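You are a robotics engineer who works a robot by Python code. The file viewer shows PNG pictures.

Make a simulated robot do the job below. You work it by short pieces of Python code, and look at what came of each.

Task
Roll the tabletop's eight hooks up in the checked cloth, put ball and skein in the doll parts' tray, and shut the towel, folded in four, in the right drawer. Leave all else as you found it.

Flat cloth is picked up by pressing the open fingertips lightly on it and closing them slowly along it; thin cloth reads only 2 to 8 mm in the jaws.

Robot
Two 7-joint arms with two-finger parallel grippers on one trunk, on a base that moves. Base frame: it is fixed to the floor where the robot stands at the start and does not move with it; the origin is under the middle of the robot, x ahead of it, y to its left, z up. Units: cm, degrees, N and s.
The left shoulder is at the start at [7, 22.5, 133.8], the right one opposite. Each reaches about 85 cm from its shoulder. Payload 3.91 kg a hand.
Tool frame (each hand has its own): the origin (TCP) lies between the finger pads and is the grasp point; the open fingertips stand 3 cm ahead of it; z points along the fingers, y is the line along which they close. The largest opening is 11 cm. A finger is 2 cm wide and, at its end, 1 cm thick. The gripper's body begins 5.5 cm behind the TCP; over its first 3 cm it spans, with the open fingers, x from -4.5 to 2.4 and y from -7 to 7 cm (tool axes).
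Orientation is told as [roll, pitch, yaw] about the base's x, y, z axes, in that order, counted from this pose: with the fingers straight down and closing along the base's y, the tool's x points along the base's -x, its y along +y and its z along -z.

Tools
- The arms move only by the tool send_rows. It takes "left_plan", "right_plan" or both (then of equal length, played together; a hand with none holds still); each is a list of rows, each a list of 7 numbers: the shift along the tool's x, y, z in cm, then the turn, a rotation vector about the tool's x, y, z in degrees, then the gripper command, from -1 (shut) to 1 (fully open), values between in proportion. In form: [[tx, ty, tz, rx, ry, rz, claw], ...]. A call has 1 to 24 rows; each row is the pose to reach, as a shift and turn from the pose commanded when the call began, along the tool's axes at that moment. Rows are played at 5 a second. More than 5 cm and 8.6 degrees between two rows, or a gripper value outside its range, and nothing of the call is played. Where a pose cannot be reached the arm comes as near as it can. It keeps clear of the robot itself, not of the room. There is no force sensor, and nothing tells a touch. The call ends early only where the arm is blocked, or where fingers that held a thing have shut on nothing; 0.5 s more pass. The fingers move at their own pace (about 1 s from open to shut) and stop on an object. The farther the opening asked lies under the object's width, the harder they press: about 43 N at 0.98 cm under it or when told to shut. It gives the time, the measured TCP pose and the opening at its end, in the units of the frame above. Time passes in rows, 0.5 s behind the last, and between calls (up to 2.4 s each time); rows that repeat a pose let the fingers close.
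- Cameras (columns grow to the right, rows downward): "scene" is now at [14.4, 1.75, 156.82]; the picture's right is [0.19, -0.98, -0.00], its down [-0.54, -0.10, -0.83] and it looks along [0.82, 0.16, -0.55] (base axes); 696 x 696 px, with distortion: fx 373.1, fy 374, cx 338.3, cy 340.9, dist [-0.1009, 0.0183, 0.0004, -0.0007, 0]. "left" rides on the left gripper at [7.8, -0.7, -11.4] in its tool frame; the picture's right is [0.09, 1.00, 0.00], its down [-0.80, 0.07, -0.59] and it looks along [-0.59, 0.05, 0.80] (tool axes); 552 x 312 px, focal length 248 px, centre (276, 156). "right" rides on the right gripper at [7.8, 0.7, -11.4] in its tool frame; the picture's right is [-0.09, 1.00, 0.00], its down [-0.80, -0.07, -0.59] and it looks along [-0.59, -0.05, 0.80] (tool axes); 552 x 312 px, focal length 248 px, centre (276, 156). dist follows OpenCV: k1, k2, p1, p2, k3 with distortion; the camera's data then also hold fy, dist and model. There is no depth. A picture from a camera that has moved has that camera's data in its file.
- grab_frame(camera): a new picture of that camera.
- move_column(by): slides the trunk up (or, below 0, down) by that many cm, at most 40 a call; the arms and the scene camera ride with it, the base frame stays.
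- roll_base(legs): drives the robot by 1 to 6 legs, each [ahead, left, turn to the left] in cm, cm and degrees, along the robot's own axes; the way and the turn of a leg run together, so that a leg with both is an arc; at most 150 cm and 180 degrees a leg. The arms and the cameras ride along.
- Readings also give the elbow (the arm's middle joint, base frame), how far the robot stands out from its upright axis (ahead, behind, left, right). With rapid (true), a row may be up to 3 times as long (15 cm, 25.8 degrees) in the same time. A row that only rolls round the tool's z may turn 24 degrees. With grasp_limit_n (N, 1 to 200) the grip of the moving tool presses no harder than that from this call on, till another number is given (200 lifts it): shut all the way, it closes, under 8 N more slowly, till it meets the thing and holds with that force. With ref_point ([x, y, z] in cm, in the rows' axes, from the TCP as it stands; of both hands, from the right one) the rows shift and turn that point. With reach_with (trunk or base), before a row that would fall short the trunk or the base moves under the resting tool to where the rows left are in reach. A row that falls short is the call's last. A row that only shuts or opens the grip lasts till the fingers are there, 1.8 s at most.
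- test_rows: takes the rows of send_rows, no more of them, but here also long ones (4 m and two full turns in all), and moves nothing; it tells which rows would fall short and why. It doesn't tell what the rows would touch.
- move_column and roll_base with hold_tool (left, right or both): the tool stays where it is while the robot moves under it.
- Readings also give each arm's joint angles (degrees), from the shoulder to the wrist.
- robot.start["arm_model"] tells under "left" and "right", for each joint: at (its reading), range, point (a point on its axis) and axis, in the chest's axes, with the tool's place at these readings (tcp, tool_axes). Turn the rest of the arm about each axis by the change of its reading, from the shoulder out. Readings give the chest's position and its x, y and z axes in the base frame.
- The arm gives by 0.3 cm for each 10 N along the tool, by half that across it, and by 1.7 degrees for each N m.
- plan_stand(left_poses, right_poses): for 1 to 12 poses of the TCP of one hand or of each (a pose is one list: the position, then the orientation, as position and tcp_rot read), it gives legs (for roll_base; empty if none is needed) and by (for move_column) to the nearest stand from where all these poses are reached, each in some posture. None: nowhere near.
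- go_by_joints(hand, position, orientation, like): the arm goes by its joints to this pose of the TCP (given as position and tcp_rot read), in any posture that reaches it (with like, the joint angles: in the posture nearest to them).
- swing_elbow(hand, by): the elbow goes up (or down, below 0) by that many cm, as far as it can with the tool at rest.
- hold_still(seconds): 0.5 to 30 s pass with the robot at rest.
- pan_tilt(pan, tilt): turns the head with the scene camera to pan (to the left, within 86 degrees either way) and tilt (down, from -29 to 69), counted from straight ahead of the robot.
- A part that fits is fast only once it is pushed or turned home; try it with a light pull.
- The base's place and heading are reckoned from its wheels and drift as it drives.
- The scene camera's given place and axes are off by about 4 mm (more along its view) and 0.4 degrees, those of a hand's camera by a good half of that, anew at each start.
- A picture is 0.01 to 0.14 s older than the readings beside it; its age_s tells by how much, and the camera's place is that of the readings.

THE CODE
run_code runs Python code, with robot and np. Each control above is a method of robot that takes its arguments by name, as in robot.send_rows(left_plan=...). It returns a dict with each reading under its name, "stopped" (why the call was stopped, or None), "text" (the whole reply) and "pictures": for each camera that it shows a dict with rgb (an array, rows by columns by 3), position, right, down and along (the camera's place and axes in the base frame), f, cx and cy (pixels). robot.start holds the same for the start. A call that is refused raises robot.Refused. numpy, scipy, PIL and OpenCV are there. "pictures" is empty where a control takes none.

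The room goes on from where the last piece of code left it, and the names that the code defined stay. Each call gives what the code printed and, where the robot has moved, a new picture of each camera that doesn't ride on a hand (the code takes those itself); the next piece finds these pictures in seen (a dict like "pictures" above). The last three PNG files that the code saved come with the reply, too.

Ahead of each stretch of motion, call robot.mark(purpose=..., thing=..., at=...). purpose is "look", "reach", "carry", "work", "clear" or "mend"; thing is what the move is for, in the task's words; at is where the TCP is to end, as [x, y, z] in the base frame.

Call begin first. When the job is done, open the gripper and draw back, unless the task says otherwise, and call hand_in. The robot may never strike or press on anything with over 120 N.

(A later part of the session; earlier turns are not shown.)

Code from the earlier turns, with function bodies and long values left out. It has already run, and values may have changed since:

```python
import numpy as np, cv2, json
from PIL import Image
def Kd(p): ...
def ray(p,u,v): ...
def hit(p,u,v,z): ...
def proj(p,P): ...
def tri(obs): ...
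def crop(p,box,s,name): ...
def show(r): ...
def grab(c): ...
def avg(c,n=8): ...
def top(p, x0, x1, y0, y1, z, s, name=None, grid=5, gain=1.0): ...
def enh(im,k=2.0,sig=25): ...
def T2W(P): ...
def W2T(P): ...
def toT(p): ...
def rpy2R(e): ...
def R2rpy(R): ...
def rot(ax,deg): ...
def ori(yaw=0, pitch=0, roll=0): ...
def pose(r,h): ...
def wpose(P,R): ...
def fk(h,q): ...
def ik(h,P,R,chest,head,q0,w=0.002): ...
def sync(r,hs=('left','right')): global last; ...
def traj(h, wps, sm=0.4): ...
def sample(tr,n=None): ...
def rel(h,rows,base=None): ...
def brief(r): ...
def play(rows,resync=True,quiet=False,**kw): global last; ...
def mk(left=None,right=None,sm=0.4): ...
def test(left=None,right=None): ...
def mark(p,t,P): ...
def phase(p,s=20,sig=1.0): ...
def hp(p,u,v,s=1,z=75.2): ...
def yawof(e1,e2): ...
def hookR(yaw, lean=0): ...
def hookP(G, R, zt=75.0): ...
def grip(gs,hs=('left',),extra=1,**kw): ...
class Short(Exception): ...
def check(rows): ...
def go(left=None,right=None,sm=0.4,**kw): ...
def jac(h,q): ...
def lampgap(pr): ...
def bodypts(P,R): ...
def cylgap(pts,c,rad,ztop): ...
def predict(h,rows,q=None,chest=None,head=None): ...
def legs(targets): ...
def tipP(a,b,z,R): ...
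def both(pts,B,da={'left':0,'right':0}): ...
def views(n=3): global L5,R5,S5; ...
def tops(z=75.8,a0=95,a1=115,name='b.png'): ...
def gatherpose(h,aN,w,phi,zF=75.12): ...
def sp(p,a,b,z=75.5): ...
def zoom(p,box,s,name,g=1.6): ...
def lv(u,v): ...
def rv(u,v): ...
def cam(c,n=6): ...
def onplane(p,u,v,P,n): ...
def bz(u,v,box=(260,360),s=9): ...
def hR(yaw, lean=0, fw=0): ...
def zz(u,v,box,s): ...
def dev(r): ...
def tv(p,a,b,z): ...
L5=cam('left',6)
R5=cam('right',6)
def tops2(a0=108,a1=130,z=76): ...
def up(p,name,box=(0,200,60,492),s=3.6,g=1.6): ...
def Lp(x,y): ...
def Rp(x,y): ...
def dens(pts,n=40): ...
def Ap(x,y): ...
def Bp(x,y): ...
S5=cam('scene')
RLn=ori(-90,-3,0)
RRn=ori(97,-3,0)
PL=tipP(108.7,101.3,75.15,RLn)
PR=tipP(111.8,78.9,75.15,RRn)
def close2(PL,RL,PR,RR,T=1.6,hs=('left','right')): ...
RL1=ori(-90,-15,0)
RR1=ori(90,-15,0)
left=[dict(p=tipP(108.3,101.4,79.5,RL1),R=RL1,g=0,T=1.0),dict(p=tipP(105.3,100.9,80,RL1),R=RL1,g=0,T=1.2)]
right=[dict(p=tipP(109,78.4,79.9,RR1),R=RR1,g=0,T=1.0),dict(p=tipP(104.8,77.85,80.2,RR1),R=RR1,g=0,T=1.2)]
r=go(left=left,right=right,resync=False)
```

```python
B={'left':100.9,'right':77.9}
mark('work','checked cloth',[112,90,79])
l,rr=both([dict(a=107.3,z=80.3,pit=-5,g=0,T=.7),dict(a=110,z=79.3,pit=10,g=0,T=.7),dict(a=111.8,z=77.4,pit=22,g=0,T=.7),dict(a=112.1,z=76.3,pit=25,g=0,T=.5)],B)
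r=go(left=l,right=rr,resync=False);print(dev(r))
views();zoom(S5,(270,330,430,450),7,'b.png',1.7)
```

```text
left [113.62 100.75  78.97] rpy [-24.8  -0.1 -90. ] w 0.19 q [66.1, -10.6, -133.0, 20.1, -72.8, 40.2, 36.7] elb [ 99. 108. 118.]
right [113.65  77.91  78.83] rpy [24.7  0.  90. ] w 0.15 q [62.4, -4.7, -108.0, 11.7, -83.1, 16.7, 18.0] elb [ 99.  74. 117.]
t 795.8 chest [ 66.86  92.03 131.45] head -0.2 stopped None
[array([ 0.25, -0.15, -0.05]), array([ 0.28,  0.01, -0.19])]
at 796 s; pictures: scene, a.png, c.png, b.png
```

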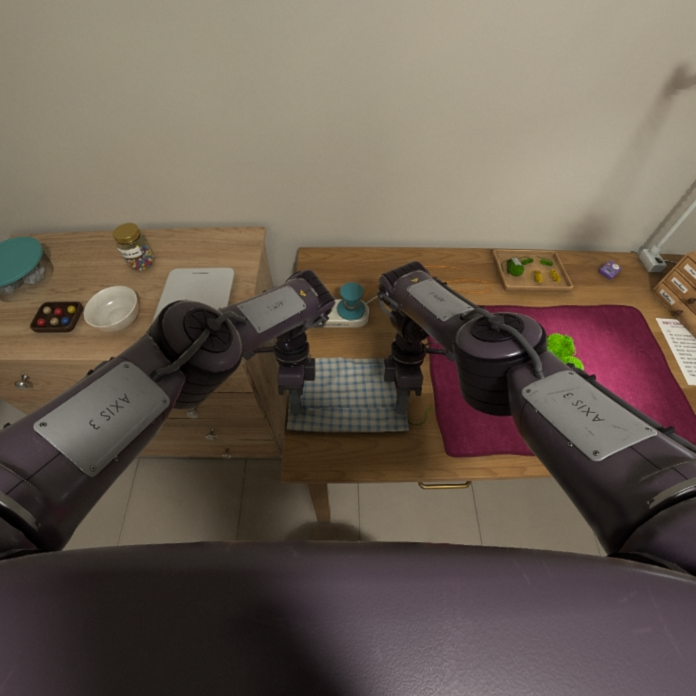

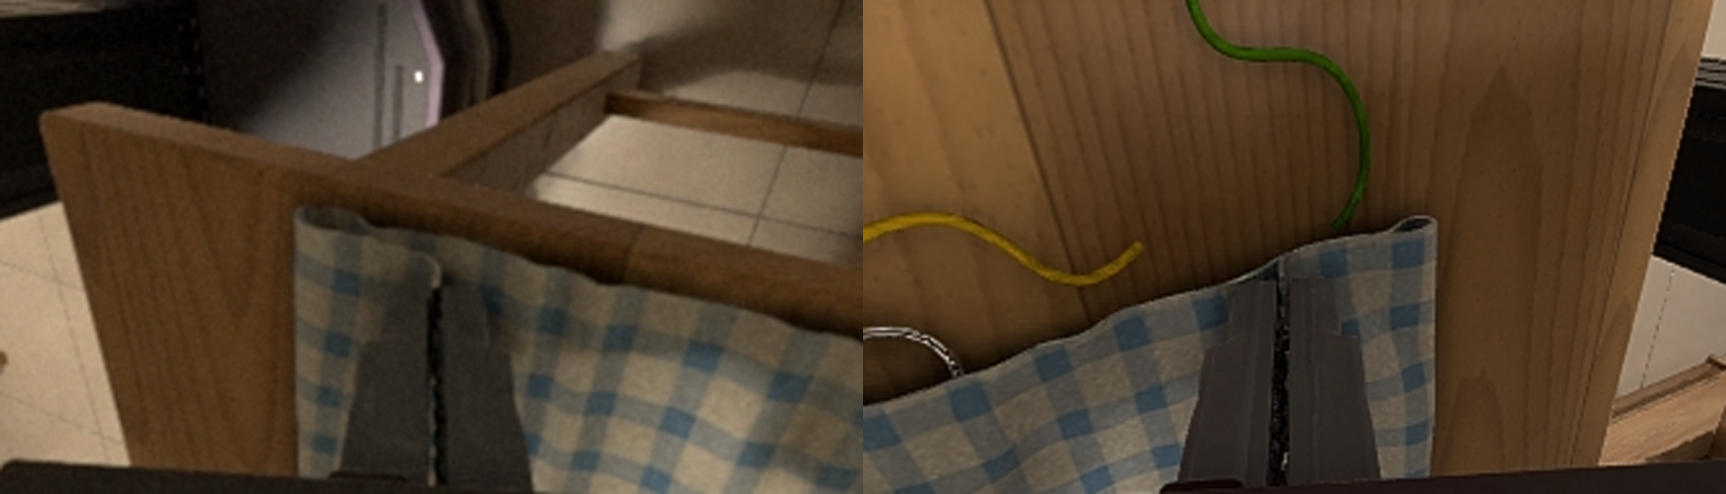

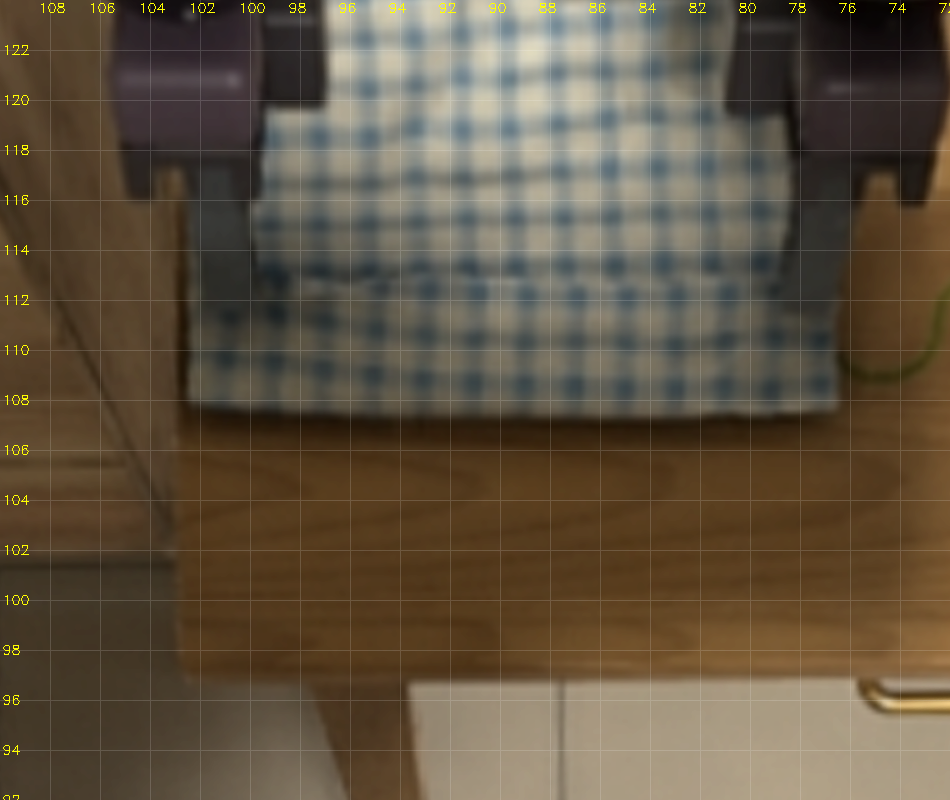

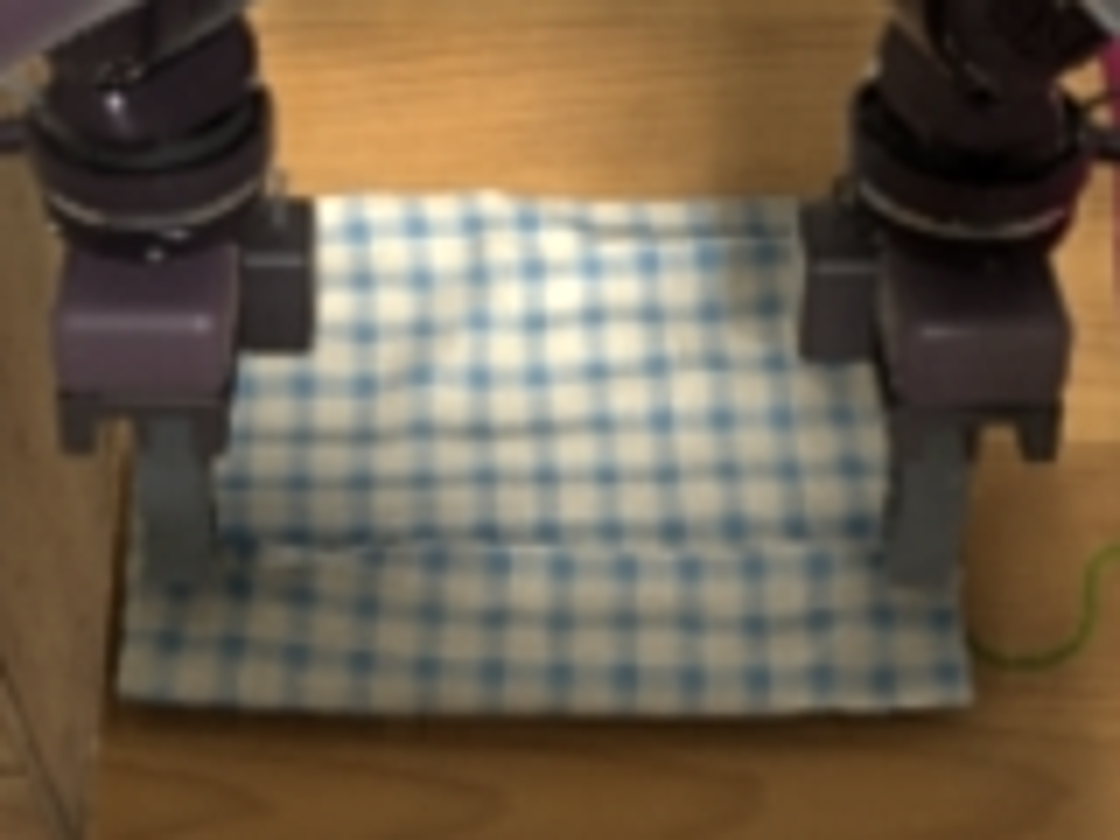

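```python
mark('reach','checked cloth',[125.5,90,83])
l,rr=both([dict(a=112.6,z=76.6,pit=24,g=1.6,T=.5),dict(a=113.6,z=78.5,pit=18,g=2.4,T=.5),dict(a=119,z=82,pit=0,g=2.6,T=1.0),dict(a=125.3,z=81,pit=-10,g=2.6,T=1.0)],B)
l[-1]['p']=l[-1]['p']+[0,.3,0];rr[-1]['p']=rr[-1]['p']+[0.3,1.4,0]
r=go(left=l,right=rr,resync=False)
views();tops2(112,132,75.4)
```

```text
left [124.71 101.2   83.97] rpy [ 10.    0.2 -90. ] w 2.39 q [78.1, 11.5, -115.4, 58.7, -53.8, -4.4, 50.8] elb [102. 119. 124.]
right [125.04  79.3   83.95] rpy [-10.    0.   90.1] w 2.64 q [74.7, 18.3, -107.5, 60.1, -56.0, -8.9, 42.7] elb [101.  62. 123.]
t 800.4 chest [ 66.88  92.09 131.41] head -0.2 stopped None
at 800 s; pictures: scene, a.png, b.png, c.png
```

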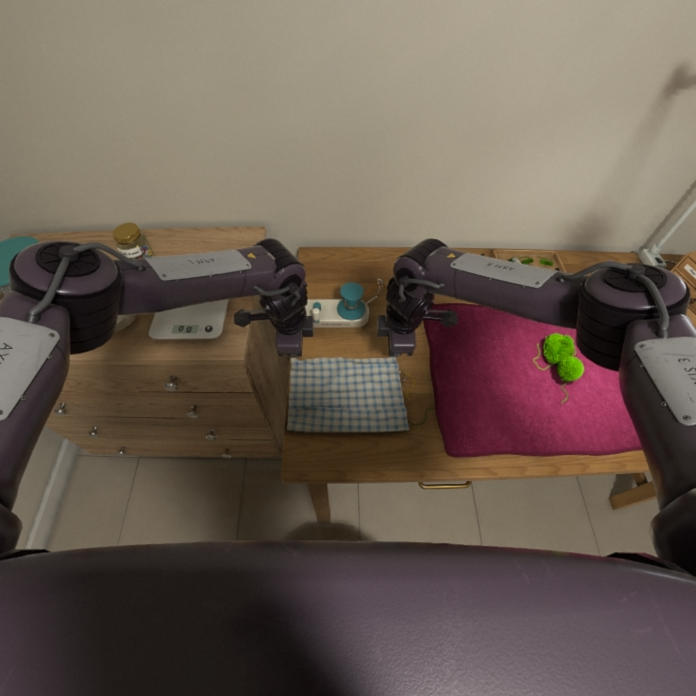

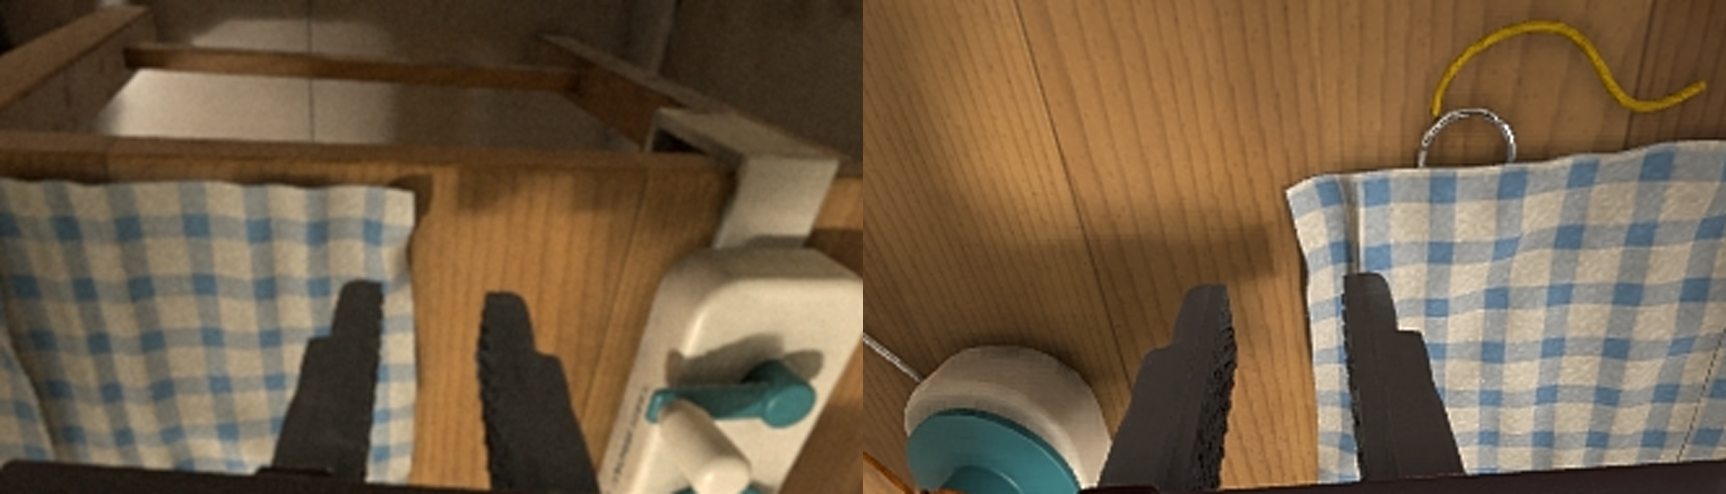

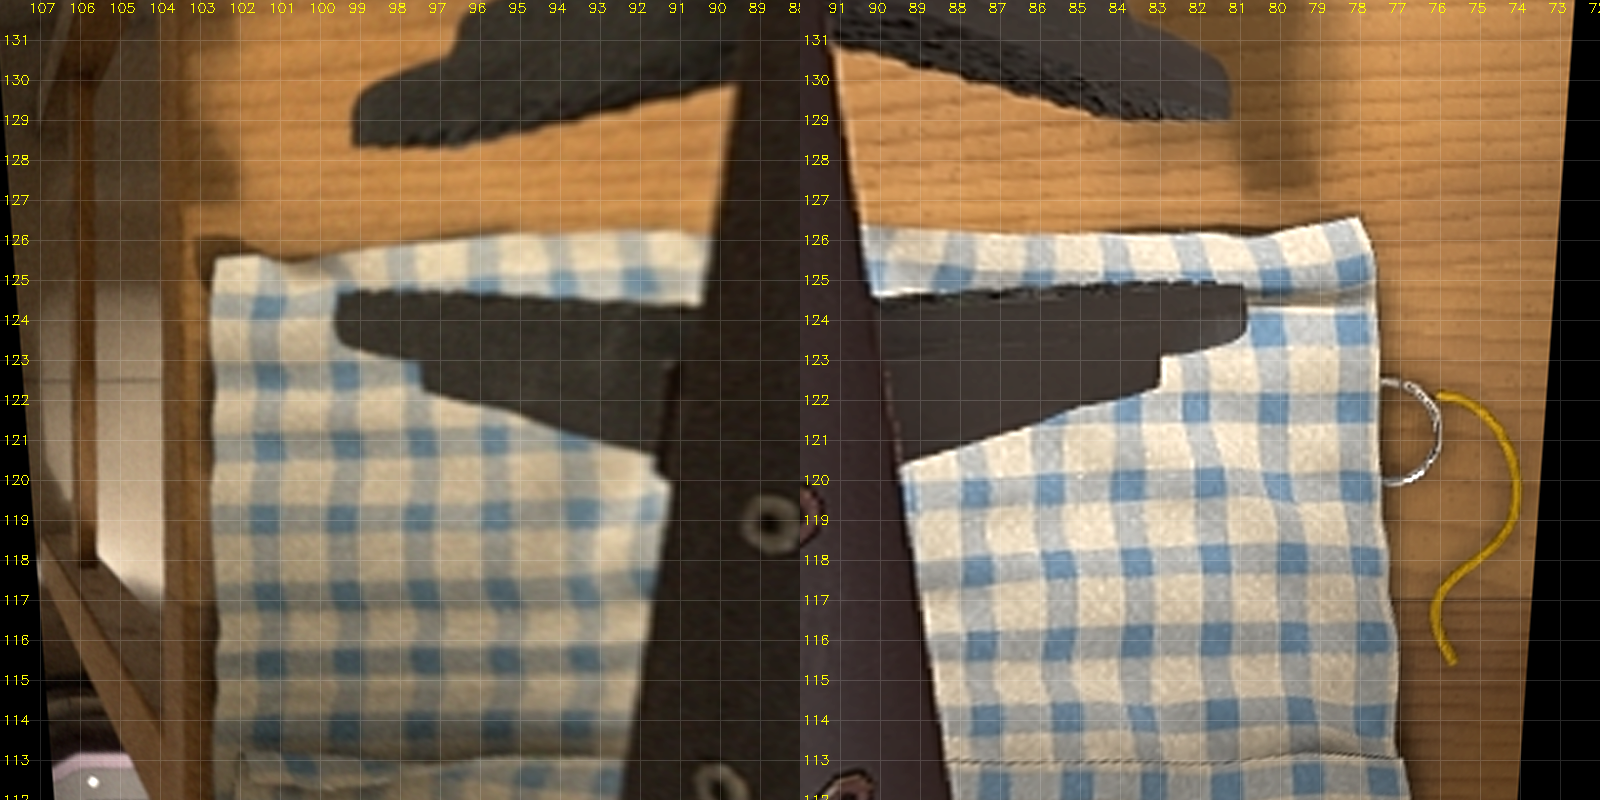

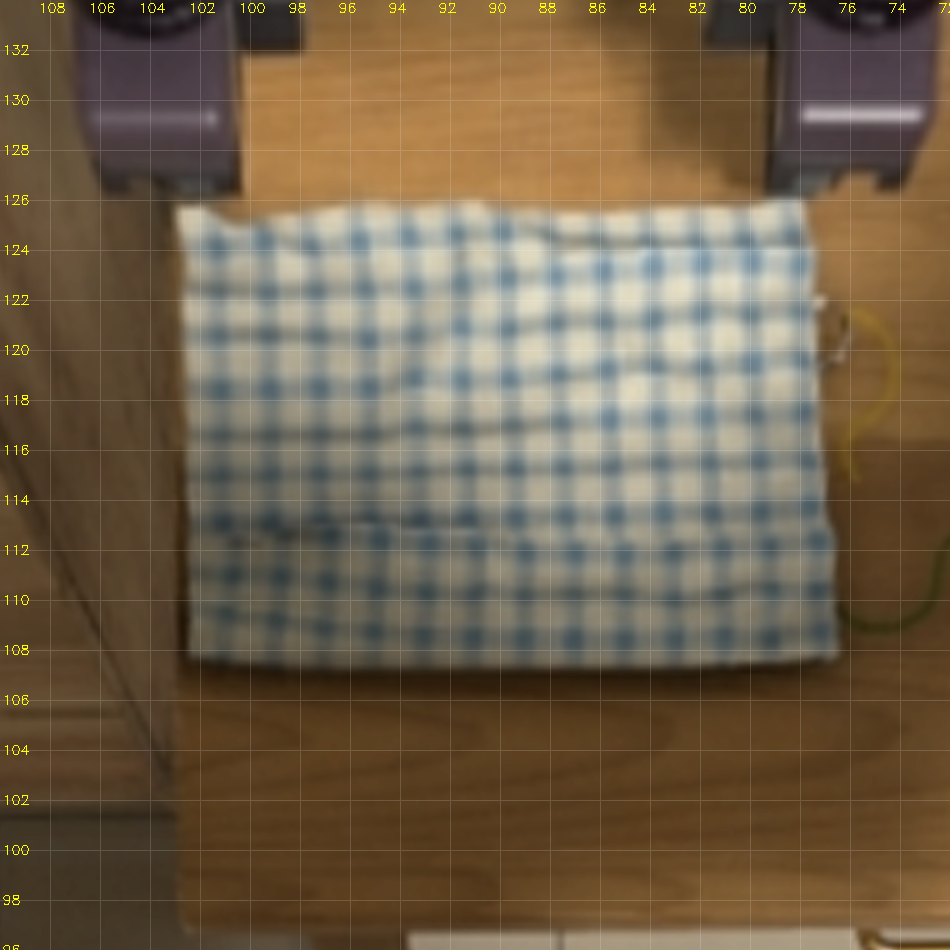

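```python
RLn=ori(-90,-2,0);RRn=ori(90,-2,0)
PL=tipP(124.9,101.4,75.08,RLn);PR=tipP(125.8,79.2,75.06,RRn)
left=[dict(p=PL+[0,0,1.5],R=RLn,g=2.3,T=.8),dict(p=PL,R=RLn,g=2.3,T=.6)]
right=[dict(p=PR+[0,0,1.5],R=RRn,g=2.1,T=.8),dict(p=PR,R=RRn,g=2.1,T=.6)]
r=go(left=left,right=right,resync=False,quiet=True);print(dev(r))
r=grip([1.1,0],hs=('left','right'),extra=0,quiet=True);print(r['left_width'],r['right_width'],dev(r),r['t'])
mark('work','checked cloth',[103,90,88])
B={'left':101.3,'right':79.0}
l,rr=both([dict(a=124.3,z=78.5,pit=-5,g=0,T=.8),dict(a=120.5,z=84,pit=-10,g=0,T=.8)],B,da={'left':-.3,'right':.3})
r=go(left=l,right=rr,resync=False);print(dev(r))
views();zoom(S5,(270,330,430,450),7,'b.png',1.7)
```

```text
[array([ 0.15, -0.08,  0.12]), array([0.2 , 0.04, 0.17])]
0.25 0.19 [array([ 0.09, -0.09,  0.09]), array([0.21, 0.08, 0.14])] 808.5
left [119.67 101.32  87.01] rpy [  9.7   0.  -90.1] w 0.25 q [81.3, 20.1, -112.7, 78.0, -58.0, -11.4, 58.1] elb [102. 123. 126.]
right [120.24  79.02  87.04] rpy [-9.8 -0.2 90. ] w 0.19 q [76.6, 27.5, -104.7, 78.8, -60.5, -15.4, 50.0] elb [100.  57. 125.]
t 811.0 chest [ 66.86  92.1  131.46] head -0.2 stopped None
[array([-0.01,  0.02,  0.06]), array([-0.04,  0.02,  0.09])]
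at 811 s; pictures: scene, a.png, c.png, b.png
```

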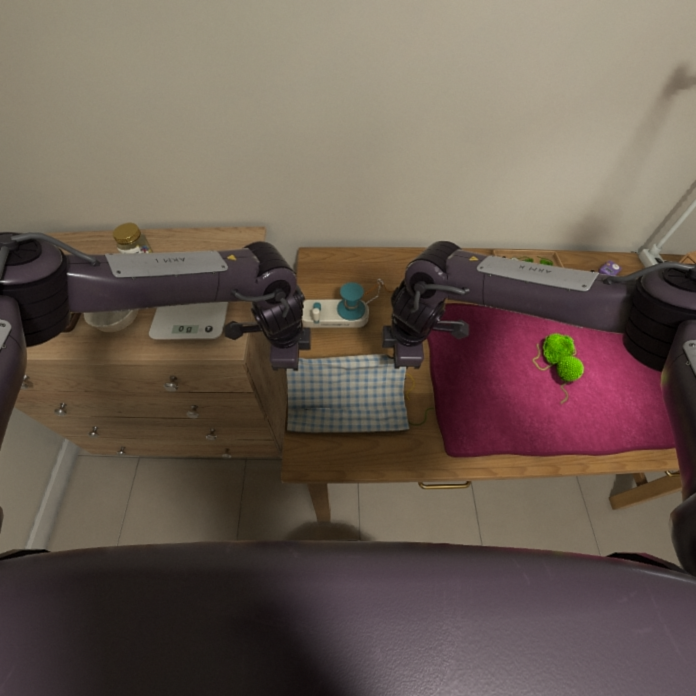

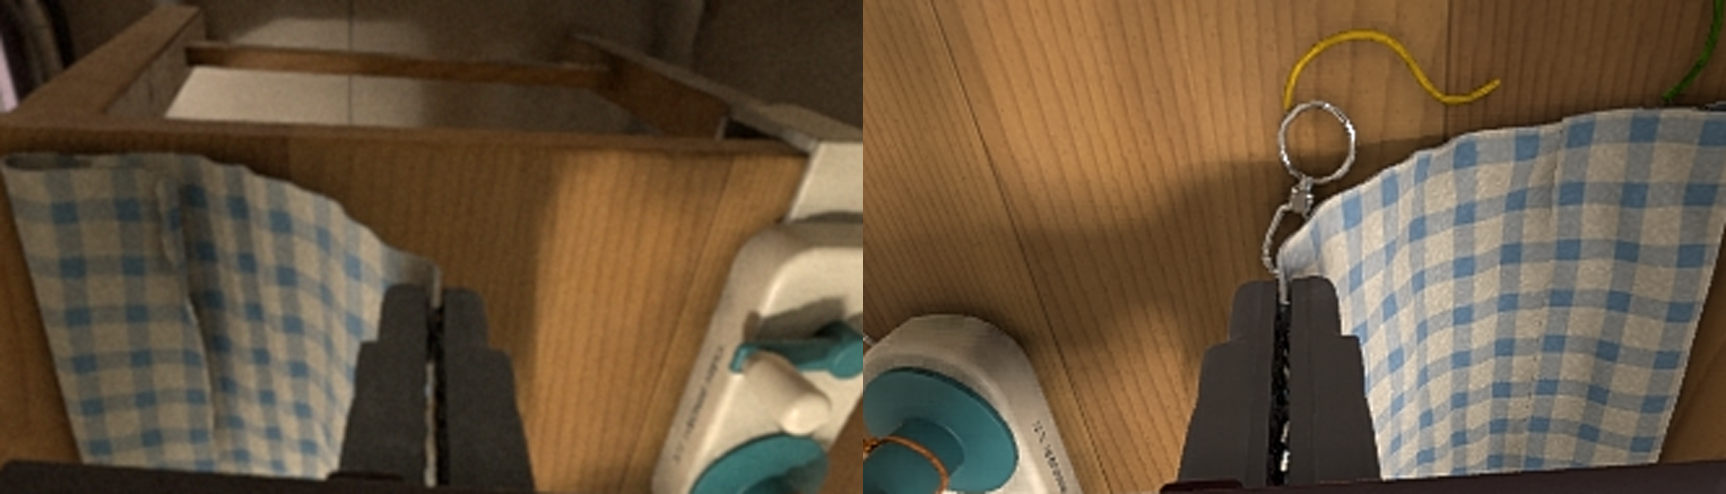

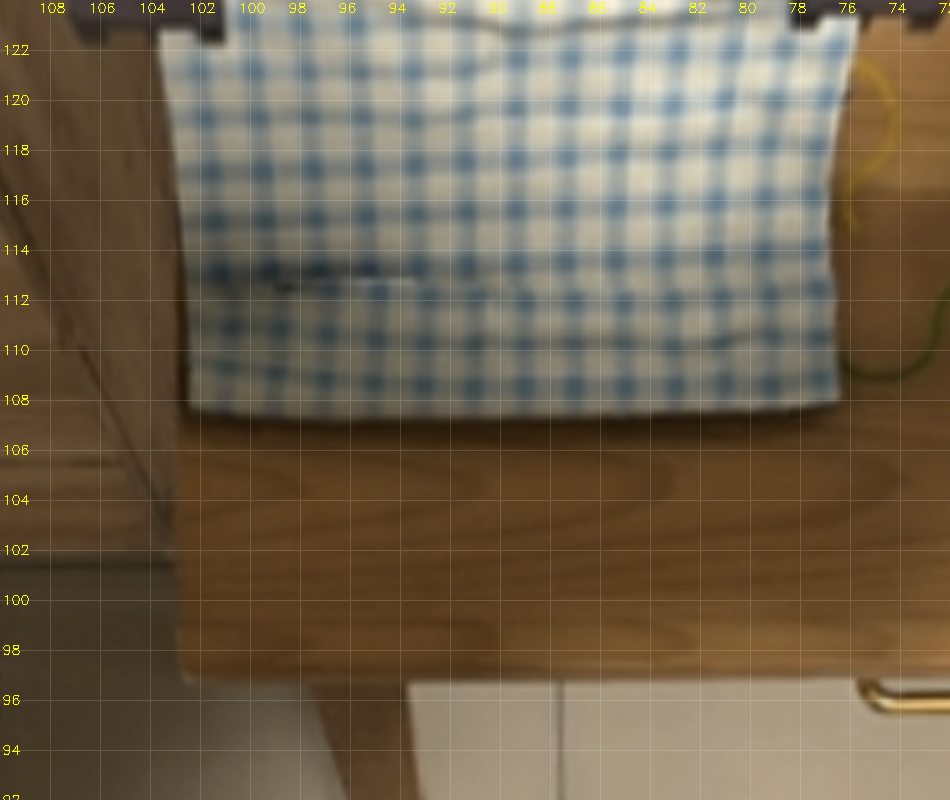

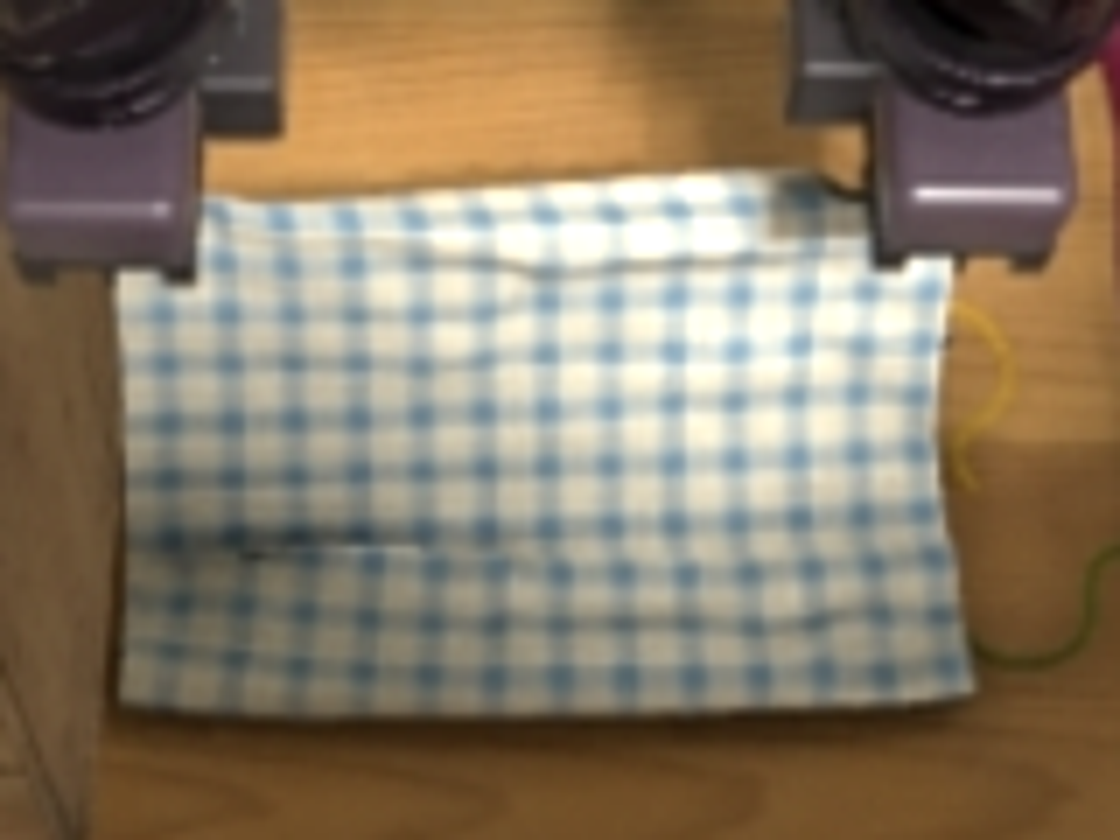

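```python
l,rr=both([dict(a=114.5,z=87.8,pit=-14,g=0,T=.9),dict(a=108,z=88.2,pit=-20,g=0,T=.9),dict(a=103,z=85.5,pit=-26,g=0,T=.9)],{'left':101.1,'right':78.75},da={'left':-.2,'right':.2})
rows=mk(l,rr);pr=predict('right',rows['right']);print(lampgap(pr),pr[-1][0].round(),pr[-1][1][3].round())
r=go(left=l,right=rr,resync=False);print(dev(r))
views();zoom(S5,(270,350,430,470),7,'b.png',1.7)
```

```text
20.962573059495107 [  71.   43. -115.  123.  -52.  -56.   67.] [ 95.  50. 123.]
left [101.41 101.13  88.29] rpy [ 25.8   0.  -90.1] w 0.25 q [78.2, 26.8, -120.8, 119.9, -62.1, -52.6, 89.0] elb [100. 127. 125.]
right [101.79  78.65  88.29] rpy [-25.8  -0.2  90. ] w 0.19 q [71.2, 44.0, -114.6, 123.6, -52.5, -56.2, 67.0] elb [ 95.  50. 123.]
t 814.5 chest [ 66.65  92.05 131.47] head -0.2 stopped None
[array([-0.08,  0.03,  0.09]), array([-0.1 , -0.1 ,  0.09])]
at 815 s; pictures: scene, a.png, c.png, b.png
```

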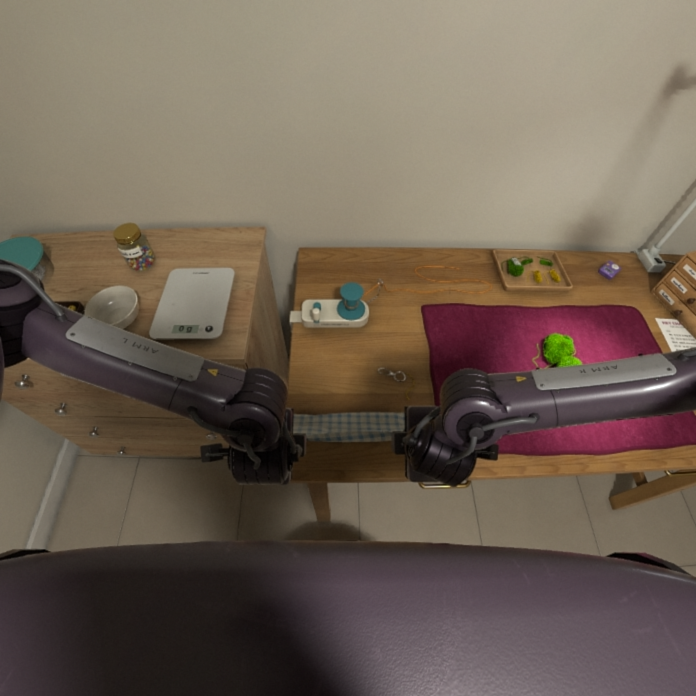

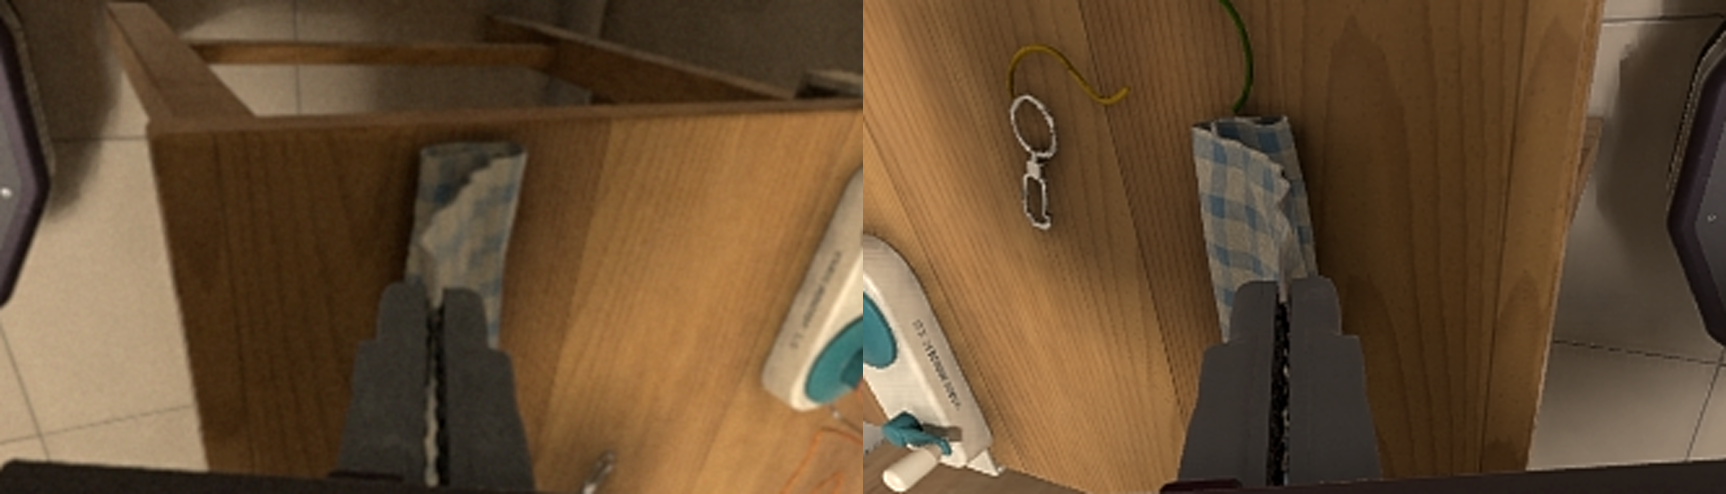

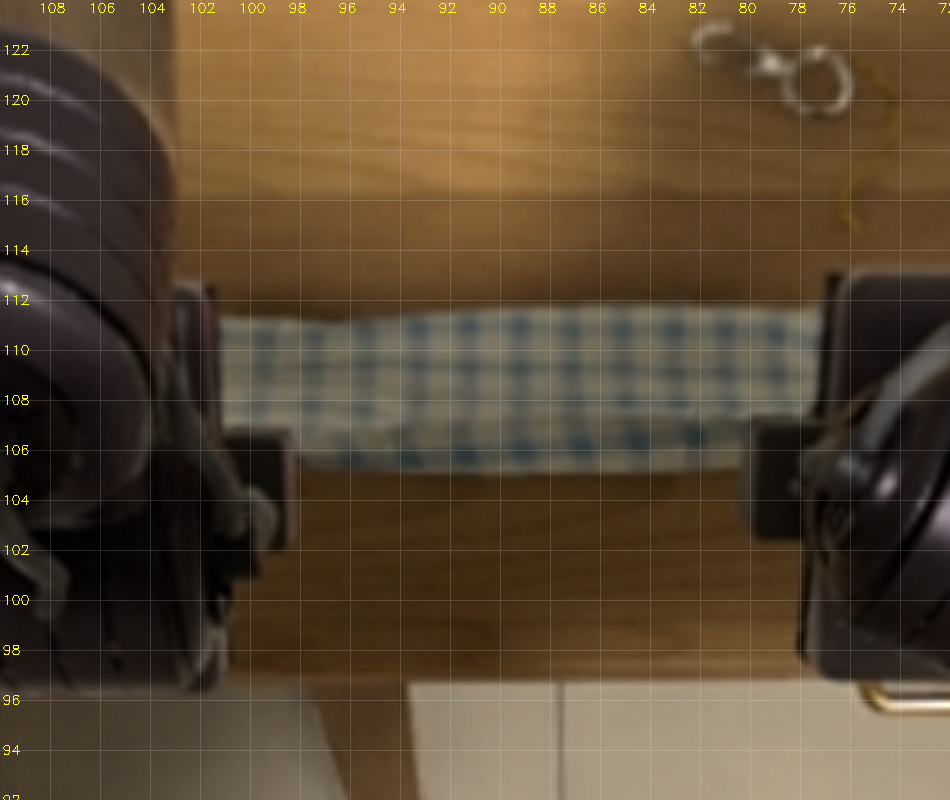

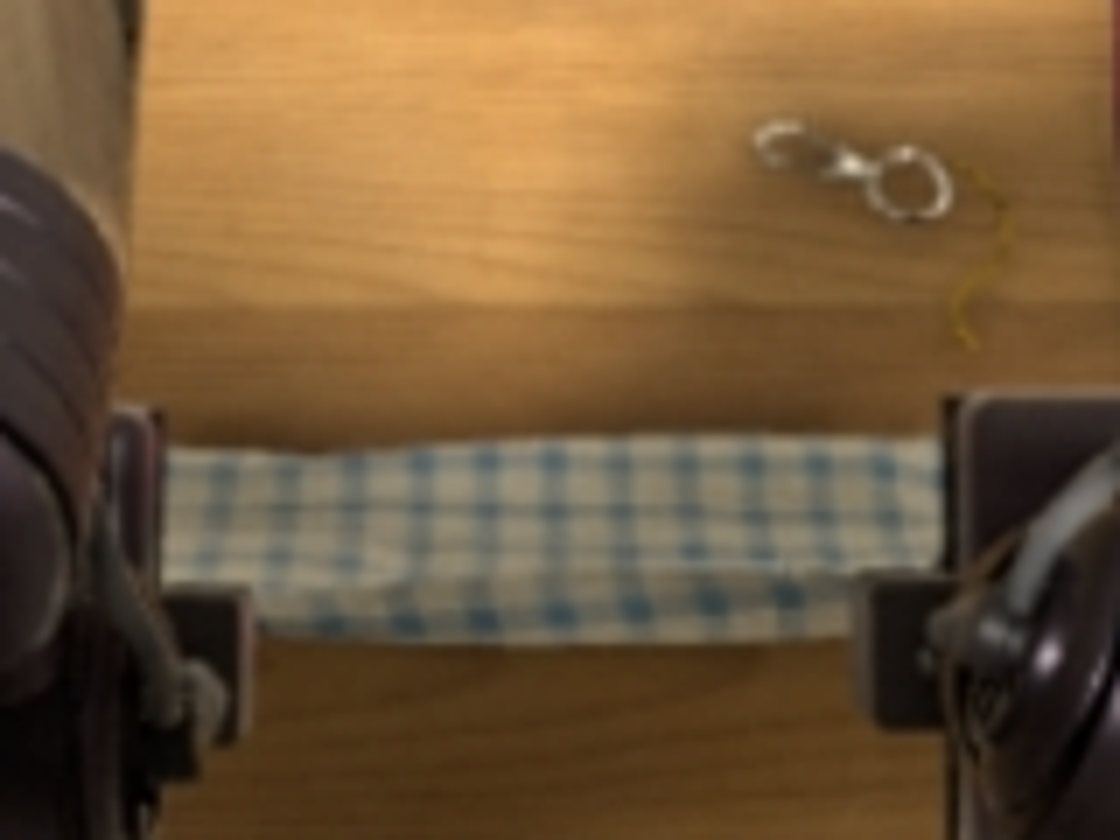

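```python
l,rr=both([dict(a=100,z=82.3,pit=-30,g=0,T=.9),dict(a=98.5,z=78.8,pit=-34,g=0,T=.8)],{'left':101.1,'right':78.6},da={'left':-.2,'right':.2})
rows=mk(l,rr);pr=predict('right',rows['right']);print(lampgap(pr),pr[-1][0].round(),pr[-1][1][3].round())
r=go(left=l,right=rr,resync=False);print(dev(r))
views()
def ends(name='b.png',a=110,z=75.8,bl=102.3,br=76.7,h=40,s=10,g=(2.6,2.4)):
    out=[]
    for p,b,gg in((L5,bl,g[0]),(R5,br,g[1])):
        u,v=proj(p,[a,b,z])[0];u=int(u);v=int(v)
        im=np.pad(p['rgb'],((80,80),(80,80),(0,0)))[v+80-h//2:v+80+h,u+80-h:u+80+h][::-1,::-1]
        out.append(cv2.resize(np.clip(im*float(gg),0,255).astype(np.uint8),None,fx=s,fy=s,interpolation=cv2.INTER_CUBIC))
    Image.fromarray(np.hstack(out)).save(name)
ends()
```

```text
21.950984550800065 [  74.   28. -146.  117.  -11.  -69.   57.] [ 99.  56. 122.]
left [ 96.56 101.12  81.3 ] rpy [ 33.9   0.2 -90.1] w 0.25 q [69.3, 17.8, -135.2, 113.2, -45.0, -71.0, 87.1] elb [100. 122. 120.]
right [96.93 78.51 81.32] rpy [-34.   -0.2  90. ] w 0.19 q [74.6, 27.8, -147.1, 118.1, -8.9, -70.2, 56.5] elb [ 99.  57. 123.]
t 817.4 chest [ 66.63  92.06 131.47] head -0.2 stopped None
[array([-0.07,  0.02,  0.01]), array([-0.09, -0.09,  0.03])]
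at 818 s; pictures: scene, a.png, c.png, b.png
```

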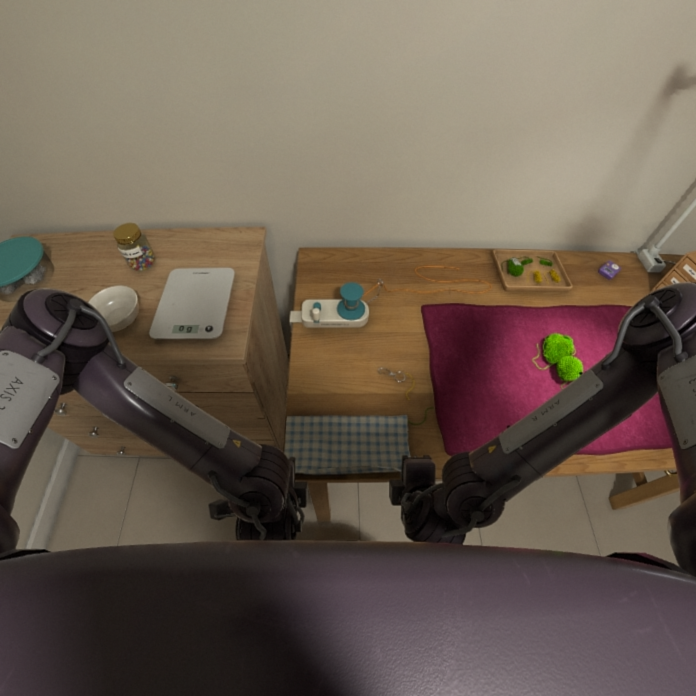

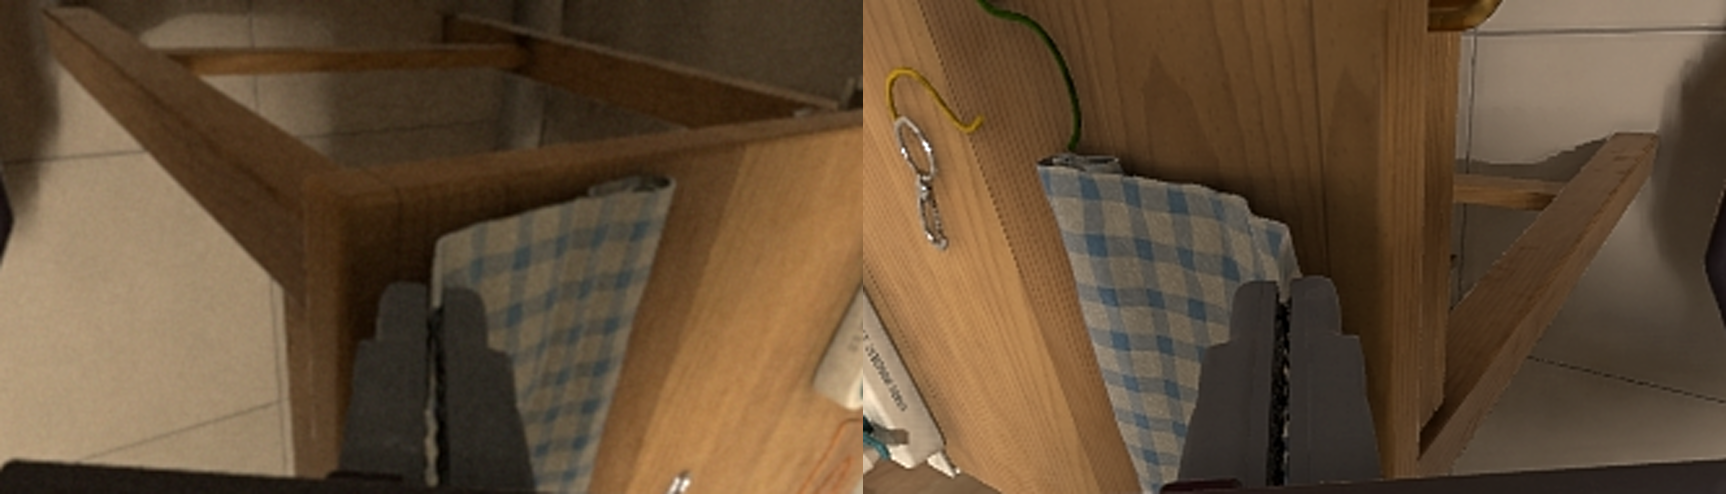

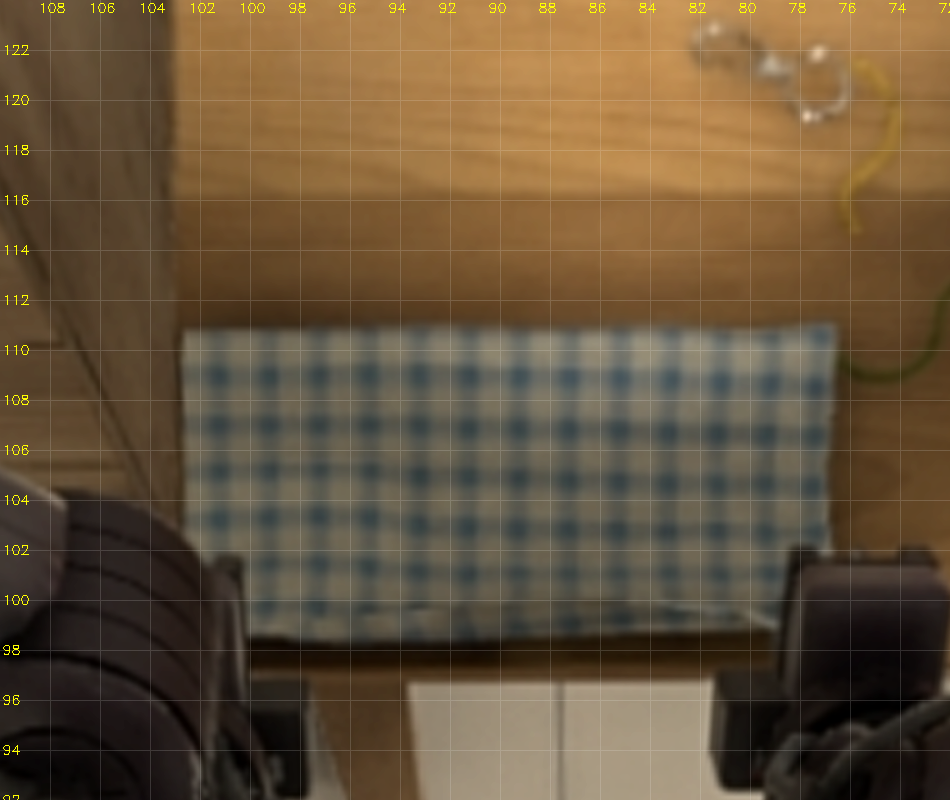

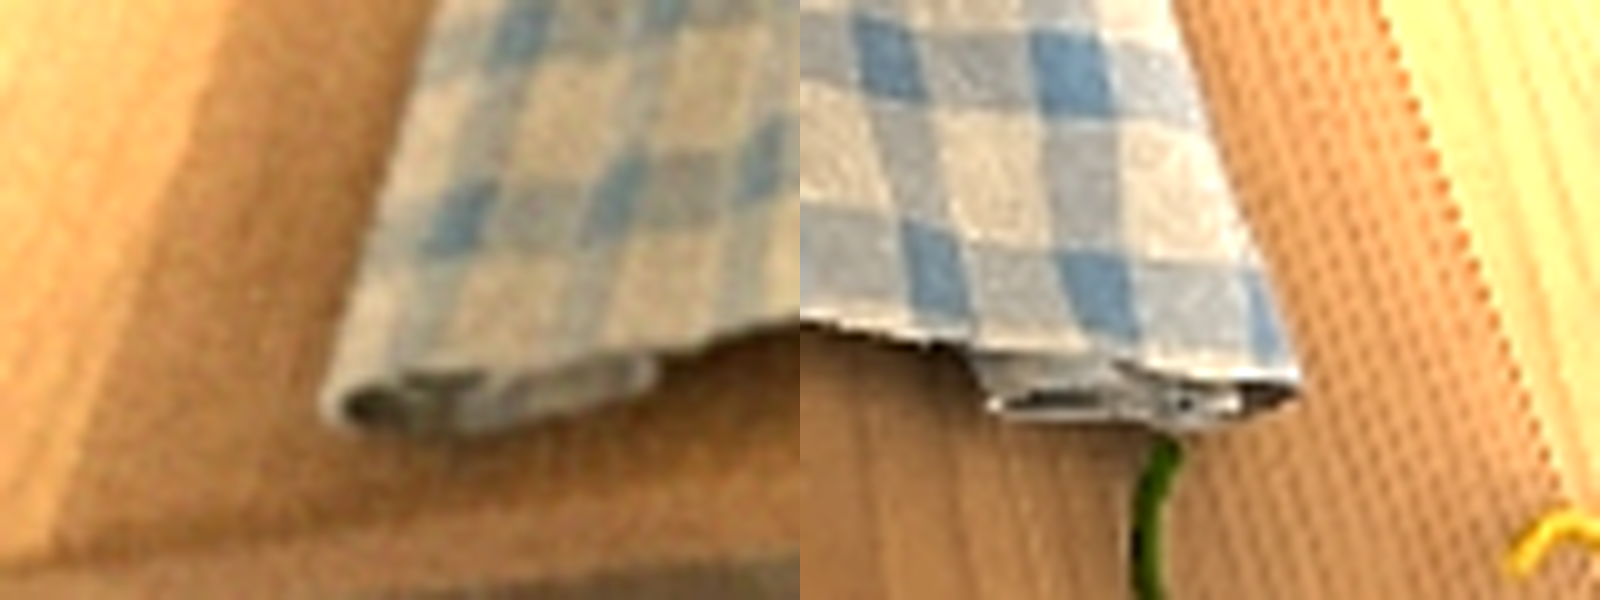

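```python
B={'left':101.1,'right':78.7}
mark('work','checked cloth',[114,90,90])
l,rr=both([dict(a=101.5,z=83.5,pit=-28,g=0,T=.8),dict(a=107.5,z=87.2,pit=-18,g=0,T=.8),dict(a=115.5,z=87.5,pit=-8,g=0,T=1.0)],B,da={'left':-.2,'right':.2})
r=go(left=l,right=rr,resync=False);print(dev(r))
views();ends();zoom(S5,(270,350,430,470),7,'c.png',1.9)
```

```text
left [114.76 101.16  90.55] rpy [  8.2   0.  -90. ] w 0.25 q [85.6, 24.8, -112.0, 92.6, -63.0, -12.8, 66.9] elb [101. 126. 129.]
right [115.17  78.65  90.52] rpy [-8.3 -0.1 90. ] w 0.19 q [77.6, 34.4, -100.9, 93.7, -68.0, -18.5, 57.4] elb [ 98.  54. 126.]
t 821.0 chest [ 66.79  92.07 131.47] head -0.2 stopped None
[array([-0.12,  0.06,  0.08]), array([-0.11, -0.05,  0.05])]
at 821 s; pictures: scene, a.png, b.png, c.png
```

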